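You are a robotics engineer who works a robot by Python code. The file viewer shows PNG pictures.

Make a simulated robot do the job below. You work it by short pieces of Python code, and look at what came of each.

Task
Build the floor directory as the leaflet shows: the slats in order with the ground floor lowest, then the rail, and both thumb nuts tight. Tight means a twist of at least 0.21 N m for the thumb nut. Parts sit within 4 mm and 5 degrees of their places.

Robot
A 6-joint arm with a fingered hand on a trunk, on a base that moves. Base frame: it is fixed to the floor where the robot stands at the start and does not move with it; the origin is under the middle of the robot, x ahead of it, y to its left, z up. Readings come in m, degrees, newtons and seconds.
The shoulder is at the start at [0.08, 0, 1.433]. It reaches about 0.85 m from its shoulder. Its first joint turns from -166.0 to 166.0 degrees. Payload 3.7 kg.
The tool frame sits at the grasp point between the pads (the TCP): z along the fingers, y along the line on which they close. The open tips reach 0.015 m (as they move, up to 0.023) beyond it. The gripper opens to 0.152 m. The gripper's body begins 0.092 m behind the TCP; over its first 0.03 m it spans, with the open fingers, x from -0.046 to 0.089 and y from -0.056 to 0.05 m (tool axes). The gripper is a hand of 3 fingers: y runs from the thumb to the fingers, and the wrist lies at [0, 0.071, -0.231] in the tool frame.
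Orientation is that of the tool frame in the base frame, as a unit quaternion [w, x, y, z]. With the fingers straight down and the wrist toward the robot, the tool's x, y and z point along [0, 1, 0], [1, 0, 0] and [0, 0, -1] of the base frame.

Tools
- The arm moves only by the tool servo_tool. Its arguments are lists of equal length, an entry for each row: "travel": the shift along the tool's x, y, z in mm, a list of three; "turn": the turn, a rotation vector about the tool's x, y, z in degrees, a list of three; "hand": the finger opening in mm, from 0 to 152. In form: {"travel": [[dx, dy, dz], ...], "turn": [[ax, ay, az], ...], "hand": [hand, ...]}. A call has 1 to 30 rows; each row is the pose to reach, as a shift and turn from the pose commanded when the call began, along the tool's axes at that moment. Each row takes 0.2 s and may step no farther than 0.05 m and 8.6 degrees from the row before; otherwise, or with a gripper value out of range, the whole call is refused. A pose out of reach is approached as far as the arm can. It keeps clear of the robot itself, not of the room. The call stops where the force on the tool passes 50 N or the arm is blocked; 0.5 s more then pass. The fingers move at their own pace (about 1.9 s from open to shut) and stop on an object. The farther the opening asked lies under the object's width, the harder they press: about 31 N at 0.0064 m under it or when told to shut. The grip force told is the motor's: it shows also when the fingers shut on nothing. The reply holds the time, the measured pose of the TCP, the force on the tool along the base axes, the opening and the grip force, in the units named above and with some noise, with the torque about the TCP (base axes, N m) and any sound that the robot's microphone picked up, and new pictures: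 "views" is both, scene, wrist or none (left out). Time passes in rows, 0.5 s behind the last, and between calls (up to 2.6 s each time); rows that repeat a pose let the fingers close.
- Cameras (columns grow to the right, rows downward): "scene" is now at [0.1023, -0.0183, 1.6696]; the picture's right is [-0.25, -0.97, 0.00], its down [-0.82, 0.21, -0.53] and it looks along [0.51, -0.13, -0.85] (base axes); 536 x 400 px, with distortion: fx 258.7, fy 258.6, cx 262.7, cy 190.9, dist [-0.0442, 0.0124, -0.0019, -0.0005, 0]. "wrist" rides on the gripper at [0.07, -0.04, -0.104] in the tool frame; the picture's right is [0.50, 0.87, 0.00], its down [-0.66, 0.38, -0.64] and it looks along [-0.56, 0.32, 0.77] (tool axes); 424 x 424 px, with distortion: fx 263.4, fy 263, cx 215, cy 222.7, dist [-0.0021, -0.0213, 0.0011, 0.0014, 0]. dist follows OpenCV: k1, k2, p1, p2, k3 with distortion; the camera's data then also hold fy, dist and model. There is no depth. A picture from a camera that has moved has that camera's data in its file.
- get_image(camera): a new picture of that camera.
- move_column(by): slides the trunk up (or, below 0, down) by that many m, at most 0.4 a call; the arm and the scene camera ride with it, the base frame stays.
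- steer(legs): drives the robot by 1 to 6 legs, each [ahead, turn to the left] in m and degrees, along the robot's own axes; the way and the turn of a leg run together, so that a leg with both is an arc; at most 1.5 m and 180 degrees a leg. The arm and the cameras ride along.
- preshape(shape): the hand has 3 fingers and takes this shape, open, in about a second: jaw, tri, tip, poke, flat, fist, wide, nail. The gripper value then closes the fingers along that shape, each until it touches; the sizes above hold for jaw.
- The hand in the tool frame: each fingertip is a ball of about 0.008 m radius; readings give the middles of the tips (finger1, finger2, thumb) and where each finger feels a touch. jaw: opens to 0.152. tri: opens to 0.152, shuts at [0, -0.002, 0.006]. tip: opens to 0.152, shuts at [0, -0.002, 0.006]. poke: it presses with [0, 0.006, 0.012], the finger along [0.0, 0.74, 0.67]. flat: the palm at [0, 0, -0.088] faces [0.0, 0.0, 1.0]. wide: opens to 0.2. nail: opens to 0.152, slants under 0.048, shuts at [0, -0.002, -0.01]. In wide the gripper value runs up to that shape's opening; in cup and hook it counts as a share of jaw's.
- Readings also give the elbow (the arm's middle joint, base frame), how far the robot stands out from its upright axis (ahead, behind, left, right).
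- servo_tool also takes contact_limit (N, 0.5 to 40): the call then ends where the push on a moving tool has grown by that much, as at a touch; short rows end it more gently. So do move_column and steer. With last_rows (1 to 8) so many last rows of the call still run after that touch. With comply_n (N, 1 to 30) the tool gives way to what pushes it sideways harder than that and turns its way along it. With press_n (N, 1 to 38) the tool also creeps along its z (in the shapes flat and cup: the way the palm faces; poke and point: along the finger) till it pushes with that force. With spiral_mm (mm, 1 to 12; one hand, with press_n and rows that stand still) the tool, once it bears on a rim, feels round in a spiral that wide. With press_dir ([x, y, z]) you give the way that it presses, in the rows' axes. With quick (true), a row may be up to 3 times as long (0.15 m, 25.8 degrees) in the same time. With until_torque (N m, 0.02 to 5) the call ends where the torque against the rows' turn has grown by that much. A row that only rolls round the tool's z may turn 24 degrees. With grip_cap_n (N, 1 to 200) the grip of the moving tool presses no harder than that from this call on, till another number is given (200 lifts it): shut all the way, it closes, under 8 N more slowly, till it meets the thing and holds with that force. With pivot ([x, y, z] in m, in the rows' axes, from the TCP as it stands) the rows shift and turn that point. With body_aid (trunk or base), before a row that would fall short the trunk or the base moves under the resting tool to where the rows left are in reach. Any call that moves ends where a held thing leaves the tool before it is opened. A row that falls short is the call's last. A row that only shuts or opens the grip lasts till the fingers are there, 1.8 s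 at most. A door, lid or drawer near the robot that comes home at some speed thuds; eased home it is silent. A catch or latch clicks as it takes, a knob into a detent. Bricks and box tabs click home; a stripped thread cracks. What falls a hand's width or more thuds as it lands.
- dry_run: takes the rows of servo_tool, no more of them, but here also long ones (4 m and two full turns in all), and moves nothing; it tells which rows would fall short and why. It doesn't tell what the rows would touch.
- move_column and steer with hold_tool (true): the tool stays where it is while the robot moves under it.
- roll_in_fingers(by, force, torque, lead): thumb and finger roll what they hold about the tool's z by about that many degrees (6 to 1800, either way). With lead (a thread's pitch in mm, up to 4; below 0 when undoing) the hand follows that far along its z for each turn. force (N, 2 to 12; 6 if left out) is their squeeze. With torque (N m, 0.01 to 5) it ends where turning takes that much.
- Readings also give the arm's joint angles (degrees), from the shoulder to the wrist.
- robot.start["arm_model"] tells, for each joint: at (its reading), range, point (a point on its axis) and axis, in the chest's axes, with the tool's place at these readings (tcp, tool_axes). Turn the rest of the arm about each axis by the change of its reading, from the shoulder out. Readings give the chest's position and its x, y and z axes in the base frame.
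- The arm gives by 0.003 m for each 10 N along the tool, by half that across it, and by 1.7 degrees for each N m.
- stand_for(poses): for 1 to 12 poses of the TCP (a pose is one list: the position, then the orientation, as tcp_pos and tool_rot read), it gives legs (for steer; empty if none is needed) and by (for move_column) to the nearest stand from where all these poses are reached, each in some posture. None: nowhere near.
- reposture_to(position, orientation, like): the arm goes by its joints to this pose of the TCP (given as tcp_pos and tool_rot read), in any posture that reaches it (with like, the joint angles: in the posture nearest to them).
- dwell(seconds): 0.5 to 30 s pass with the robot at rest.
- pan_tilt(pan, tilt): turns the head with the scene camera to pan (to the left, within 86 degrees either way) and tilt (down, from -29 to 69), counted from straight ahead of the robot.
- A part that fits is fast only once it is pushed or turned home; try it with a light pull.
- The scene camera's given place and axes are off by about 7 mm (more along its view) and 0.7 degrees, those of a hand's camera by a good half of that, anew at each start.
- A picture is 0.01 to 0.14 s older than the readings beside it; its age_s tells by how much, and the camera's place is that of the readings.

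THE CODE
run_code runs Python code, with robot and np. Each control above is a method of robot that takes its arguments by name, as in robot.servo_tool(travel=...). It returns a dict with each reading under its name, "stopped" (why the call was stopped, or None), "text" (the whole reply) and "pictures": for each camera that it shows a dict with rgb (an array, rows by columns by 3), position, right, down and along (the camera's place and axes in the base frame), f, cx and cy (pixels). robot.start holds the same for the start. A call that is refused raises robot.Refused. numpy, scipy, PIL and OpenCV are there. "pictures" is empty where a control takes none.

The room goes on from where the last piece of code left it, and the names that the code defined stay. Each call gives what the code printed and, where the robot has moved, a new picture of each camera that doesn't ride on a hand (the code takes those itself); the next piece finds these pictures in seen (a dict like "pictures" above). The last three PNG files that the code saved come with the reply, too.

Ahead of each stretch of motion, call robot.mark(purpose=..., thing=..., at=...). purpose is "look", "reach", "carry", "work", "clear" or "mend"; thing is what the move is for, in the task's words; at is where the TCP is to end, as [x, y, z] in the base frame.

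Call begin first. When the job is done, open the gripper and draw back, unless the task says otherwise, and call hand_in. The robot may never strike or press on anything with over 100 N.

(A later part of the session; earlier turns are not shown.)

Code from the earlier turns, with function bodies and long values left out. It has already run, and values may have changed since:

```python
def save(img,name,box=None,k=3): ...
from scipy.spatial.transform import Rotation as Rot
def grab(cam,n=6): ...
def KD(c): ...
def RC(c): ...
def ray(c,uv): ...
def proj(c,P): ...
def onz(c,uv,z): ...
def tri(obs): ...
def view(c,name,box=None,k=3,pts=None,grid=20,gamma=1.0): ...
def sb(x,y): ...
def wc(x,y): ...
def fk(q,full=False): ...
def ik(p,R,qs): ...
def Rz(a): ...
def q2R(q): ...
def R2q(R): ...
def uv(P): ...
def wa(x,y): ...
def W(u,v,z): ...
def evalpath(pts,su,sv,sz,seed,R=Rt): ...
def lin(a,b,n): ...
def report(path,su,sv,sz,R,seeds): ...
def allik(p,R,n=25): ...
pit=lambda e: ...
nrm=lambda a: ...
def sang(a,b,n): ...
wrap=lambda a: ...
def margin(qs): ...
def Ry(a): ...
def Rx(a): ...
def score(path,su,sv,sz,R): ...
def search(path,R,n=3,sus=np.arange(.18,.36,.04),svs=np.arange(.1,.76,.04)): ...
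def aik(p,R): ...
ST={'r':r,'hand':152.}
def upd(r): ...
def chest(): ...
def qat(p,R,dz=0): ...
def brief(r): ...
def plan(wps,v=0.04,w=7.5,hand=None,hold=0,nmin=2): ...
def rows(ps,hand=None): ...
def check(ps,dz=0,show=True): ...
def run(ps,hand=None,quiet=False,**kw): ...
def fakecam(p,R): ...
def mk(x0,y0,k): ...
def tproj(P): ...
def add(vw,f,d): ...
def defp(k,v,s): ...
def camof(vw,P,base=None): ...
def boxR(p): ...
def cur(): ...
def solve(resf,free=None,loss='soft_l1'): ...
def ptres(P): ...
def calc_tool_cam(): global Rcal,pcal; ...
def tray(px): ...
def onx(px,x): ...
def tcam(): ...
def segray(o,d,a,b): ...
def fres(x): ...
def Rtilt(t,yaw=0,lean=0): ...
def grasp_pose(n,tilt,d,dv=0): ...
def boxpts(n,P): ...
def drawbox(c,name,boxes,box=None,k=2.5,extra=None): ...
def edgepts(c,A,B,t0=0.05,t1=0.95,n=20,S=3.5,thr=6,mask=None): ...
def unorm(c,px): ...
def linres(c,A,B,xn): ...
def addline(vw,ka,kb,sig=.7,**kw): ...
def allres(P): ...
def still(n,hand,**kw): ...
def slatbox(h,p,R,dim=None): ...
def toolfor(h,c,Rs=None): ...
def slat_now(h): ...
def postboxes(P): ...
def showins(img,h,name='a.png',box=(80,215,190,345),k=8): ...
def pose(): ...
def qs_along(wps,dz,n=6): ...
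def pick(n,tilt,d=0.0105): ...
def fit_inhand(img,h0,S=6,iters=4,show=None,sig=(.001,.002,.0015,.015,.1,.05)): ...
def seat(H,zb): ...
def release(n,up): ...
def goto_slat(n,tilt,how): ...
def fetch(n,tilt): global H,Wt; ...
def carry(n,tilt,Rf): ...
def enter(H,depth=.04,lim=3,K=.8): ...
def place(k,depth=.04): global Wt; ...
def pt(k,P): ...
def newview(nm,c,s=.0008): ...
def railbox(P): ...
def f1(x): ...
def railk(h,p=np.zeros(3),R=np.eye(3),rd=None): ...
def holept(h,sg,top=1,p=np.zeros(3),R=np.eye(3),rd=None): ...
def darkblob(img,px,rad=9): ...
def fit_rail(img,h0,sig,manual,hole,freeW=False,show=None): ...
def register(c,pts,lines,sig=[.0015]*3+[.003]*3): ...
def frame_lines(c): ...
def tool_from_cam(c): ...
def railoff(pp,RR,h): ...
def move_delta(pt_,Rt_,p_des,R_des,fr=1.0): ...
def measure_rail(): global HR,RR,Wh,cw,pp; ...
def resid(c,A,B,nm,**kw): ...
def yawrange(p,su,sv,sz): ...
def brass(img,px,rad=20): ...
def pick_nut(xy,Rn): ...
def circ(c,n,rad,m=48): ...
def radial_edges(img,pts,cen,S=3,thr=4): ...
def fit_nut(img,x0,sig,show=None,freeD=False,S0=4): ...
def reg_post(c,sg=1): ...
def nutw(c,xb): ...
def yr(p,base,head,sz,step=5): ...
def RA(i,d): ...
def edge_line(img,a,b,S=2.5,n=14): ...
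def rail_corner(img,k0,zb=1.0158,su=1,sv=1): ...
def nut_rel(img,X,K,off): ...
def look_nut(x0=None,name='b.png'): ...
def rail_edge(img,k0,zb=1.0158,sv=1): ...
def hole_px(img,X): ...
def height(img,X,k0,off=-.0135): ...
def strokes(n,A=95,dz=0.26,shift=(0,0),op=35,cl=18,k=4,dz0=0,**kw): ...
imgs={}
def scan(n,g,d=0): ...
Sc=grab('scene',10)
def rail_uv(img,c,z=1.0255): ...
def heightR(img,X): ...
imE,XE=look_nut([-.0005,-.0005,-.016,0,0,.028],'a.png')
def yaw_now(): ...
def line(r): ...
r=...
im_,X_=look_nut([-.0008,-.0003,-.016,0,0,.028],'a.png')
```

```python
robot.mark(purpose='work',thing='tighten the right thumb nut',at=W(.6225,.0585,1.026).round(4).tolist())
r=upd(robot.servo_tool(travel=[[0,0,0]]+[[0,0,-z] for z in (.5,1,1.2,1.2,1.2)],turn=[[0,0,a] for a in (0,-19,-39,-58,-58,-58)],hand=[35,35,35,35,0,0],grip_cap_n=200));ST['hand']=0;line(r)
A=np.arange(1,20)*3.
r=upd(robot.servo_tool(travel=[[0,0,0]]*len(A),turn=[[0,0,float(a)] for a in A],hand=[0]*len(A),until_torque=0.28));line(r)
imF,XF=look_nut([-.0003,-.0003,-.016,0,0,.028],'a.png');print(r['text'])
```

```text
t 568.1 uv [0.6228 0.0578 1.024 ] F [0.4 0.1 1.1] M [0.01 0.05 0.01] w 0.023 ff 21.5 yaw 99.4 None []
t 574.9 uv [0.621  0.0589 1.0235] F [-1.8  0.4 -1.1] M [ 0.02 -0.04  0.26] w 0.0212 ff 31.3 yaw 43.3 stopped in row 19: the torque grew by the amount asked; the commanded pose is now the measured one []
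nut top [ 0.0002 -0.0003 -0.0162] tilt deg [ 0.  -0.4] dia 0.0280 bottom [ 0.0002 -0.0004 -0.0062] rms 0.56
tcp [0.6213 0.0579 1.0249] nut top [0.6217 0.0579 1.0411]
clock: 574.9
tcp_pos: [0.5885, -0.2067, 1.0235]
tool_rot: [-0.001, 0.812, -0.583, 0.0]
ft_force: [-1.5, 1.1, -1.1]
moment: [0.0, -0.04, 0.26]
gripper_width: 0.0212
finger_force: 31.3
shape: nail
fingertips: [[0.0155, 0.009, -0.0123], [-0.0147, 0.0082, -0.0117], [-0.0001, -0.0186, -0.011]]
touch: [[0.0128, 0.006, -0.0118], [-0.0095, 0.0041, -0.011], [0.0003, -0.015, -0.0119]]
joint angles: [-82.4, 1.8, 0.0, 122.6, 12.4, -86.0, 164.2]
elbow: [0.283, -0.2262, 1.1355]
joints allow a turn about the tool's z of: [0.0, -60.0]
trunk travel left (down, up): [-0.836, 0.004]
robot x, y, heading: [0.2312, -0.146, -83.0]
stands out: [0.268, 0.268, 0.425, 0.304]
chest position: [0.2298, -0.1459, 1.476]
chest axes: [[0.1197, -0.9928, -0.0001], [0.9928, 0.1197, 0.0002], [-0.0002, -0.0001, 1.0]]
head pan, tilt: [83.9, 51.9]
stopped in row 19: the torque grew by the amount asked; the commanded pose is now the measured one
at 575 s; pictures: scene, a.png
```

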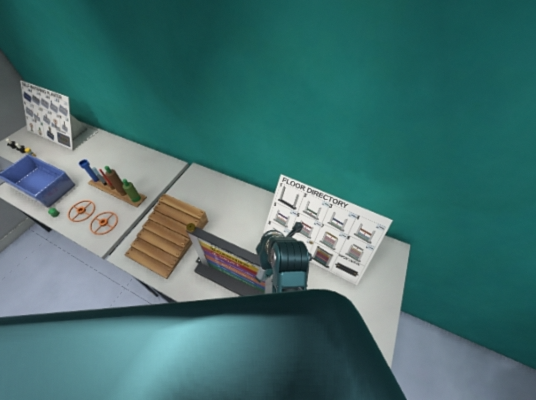

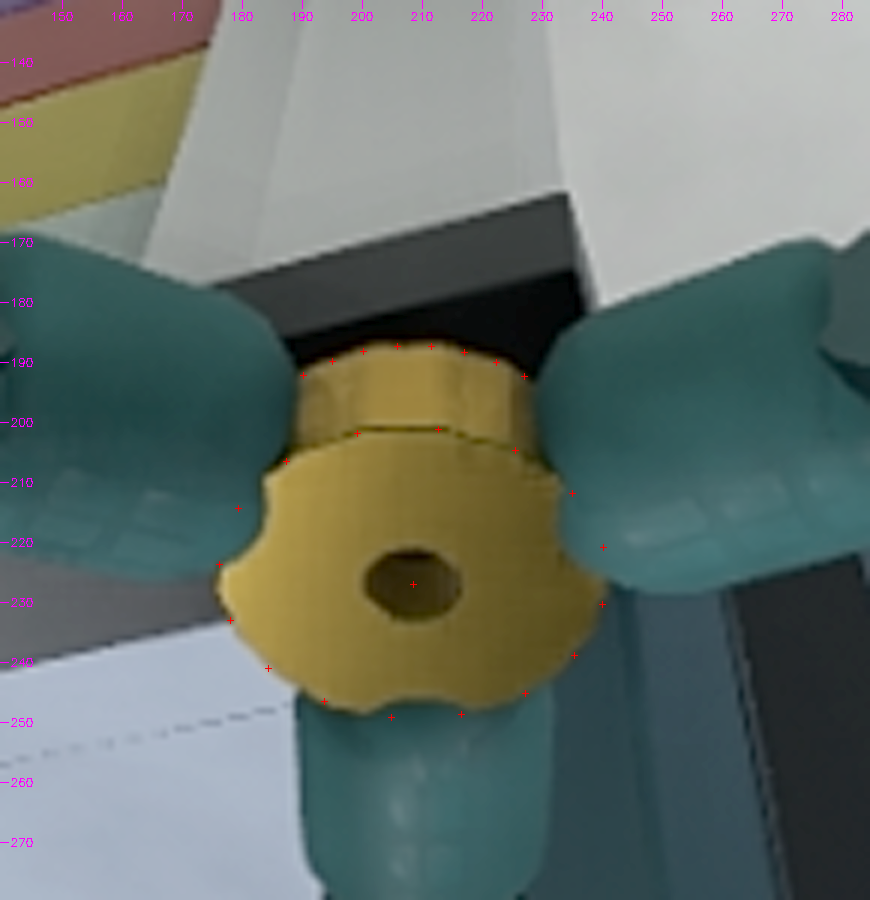

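```python
p,R=pose();a=uv(p);Re=Rtilt(0,43)
end=W(.655,-.115,1.075)
ps=[(p,R),(W(a[0],a[1],a[2]+.006),R),(W(a[0],a[1],a[2]+.018),R),(W(a[0],a[1]-.002,a[2]+.032),Re),(W(.625,.04,1.069),Re),(W(.632,.005,1.074),Re),(W(.64,-.035,1.075),Re),(W(.648,-.075,1.075),Re),(W(.653,-.103,1.075),Re),(end,Re)]
ok=check(ps);rw=rows(ps,[42,42,42,45,55,65,75,80,80,80]);rw['travel'][0]=[0,0,0];rw['turn'][0]=[0,0,0]
d=robot.dry_run(**rw);print(d['text'])
if ok and 'every row' in d['text']:
    robot.mark(purpose='clear',thing='floor directory',at=end.round(4).tolist())
    r=upd(robot.servo_tool(**rw));ST['hand']=80;brief(r)
    Sf=grab('scene',12);Wf=grab('wrist',8)
    view(Sf,'a.png',(175,205,295,310),8,gamma=.8,grid=10);view(Wf,'b.png',None,2,gamma=.8)
```

```text
n 10 margin [ 81.9  68.   16.6 131.    8.7   6.4] maxstep 8.4 end [ -46.9    9.1  126.1   33.  -106.3  143.4]
every row is in reach
fingertips at the last pose, as now bent (base frame): [[0.543, -0.396, 1.086], [0.534, -0.367, 1.086], [0.564, -0.372, 1.085]]
t 578.8 uv [ 0.6556 -0.1139  1.0741] rot [ 0.06  0.1  42.91] F [ 0.2 -0.  -0.5] M [ 0.02 -0.04  0.01] w 0.0795 ff 0.0 q [ -47.1    9.   126.1   33.  -106.2  143.5] sz 1.4759 stop None
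    fingertips: [[0.0426, 0.0238, 0.0057], [-0.0418, 0.0237, 0.0058], [-0.0003, -0.0481, 0.006]]
    joints allow a turn about the tool's z of: [30.0, -20.0]
at 579 s; pictures: scene, a.png, b.png
```

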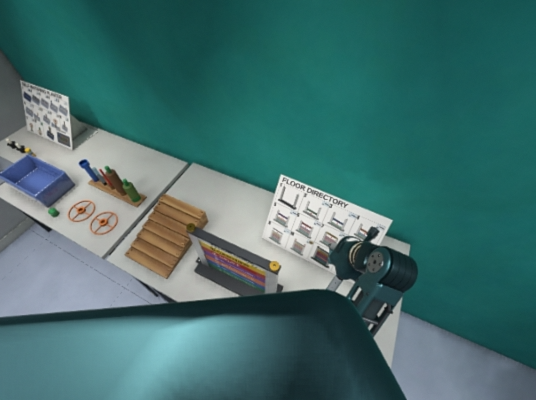

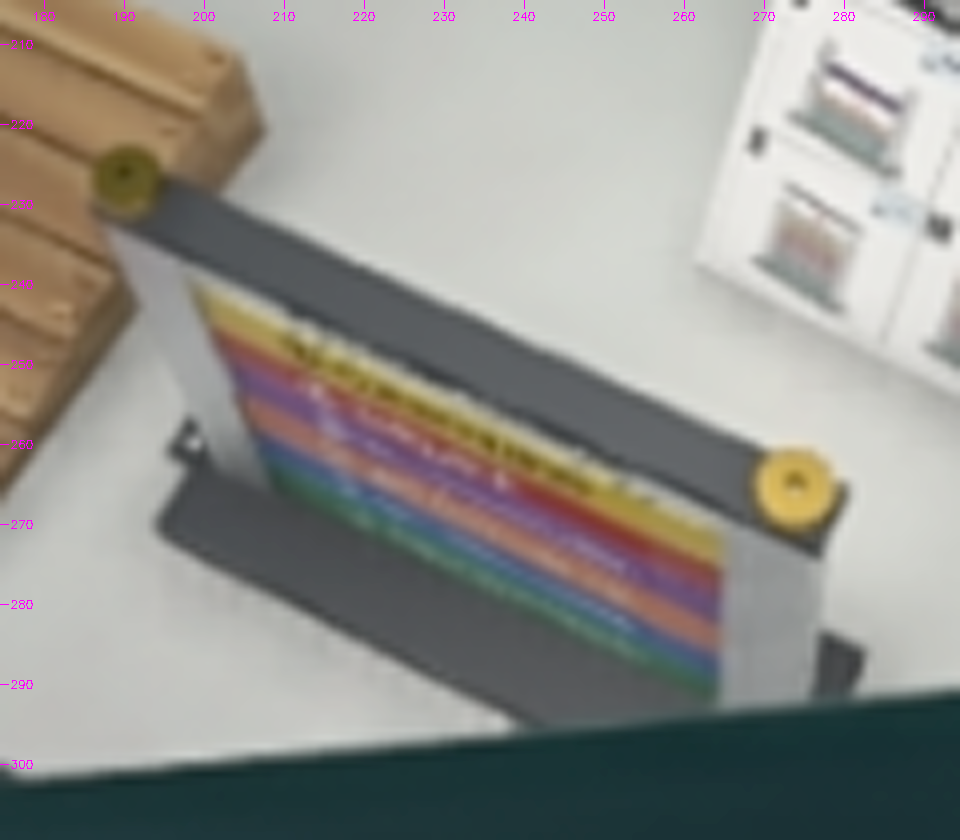

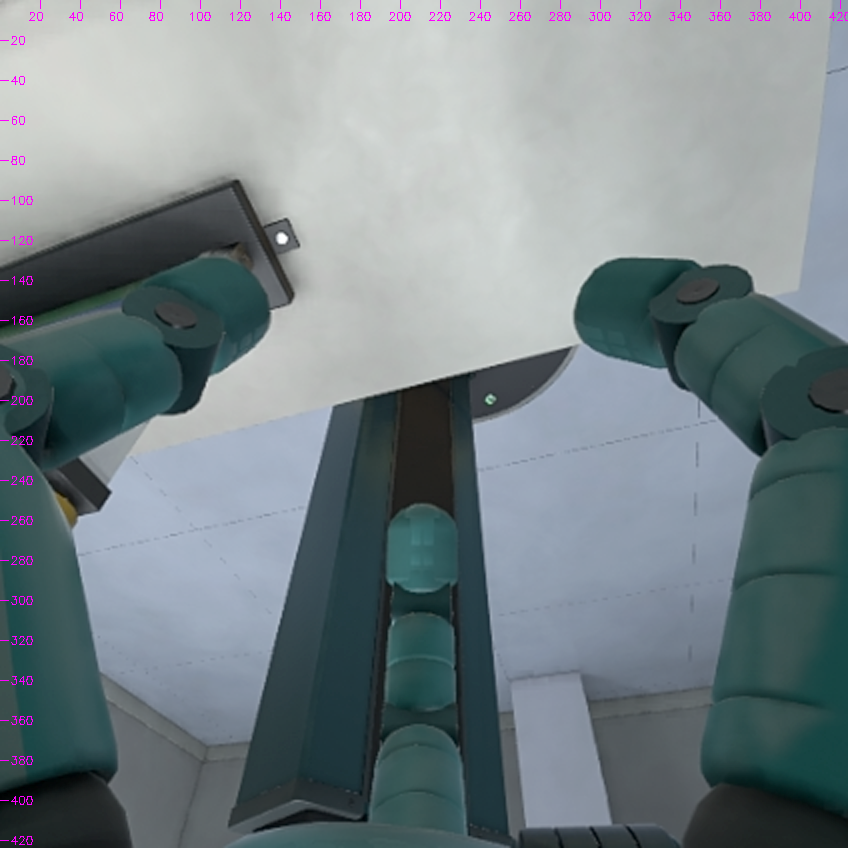

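```python
view(Sc,'a.png',(258,158,402,282),7,gamma=1.0,grid=0)
print([n for n in imgs][:80])
```

```text
['seen.scene', 'w', 'S0', 'W0', 'S1', 'S2', 'c', 'S3', 'W1', 'W2', 'W3', 'VW.W0', 'VW.W1', 'VW.W2', 'VW.W3', 'VW.W4', 'VW.W5', 'VW.W7', 'VW.Wg', 'VW.Wp', 'Wt', 'W5', 'S5', 'c5', 'W6', 'c6', 'W7', 'Wg', 'Wb', 'POSTV[0]', 'POSTV[1]', 'POSTV[2]', 'POSTV[3]', 'POSTV[4]', 'c0', 'Wp', 'Wq', 'Wr', 'Wr0', 'St', 'Wh', 'cw', 'cw2', 'cs', 'cw3', 'cs2', 'Wq2', 'Wn0', 'Sn', 'Wn1', 'c1', 'Wn2', 'Wn3', 'Wn4', 'c4', 'im', 'im0', 'im1', 'im2', 'c2', 'im3', 'c3', 'im4', 'img', 'im5', 'im6', 'im7', 'c7', 'im8', 'im9', 'c9', 'im10', 'c_', 'start.pictures.scene', 'start.pictures.wrist']
at 579 s; pictures: a.png
```

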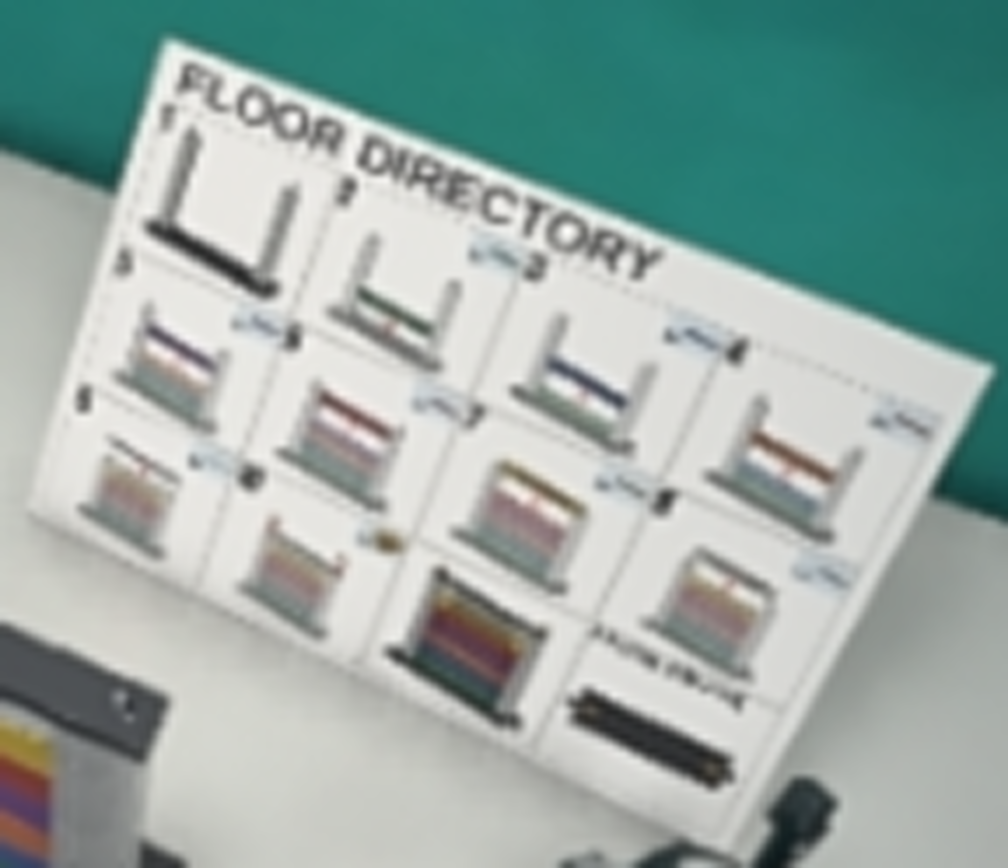

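Request:
hand_in()

```text
Handed in.
```

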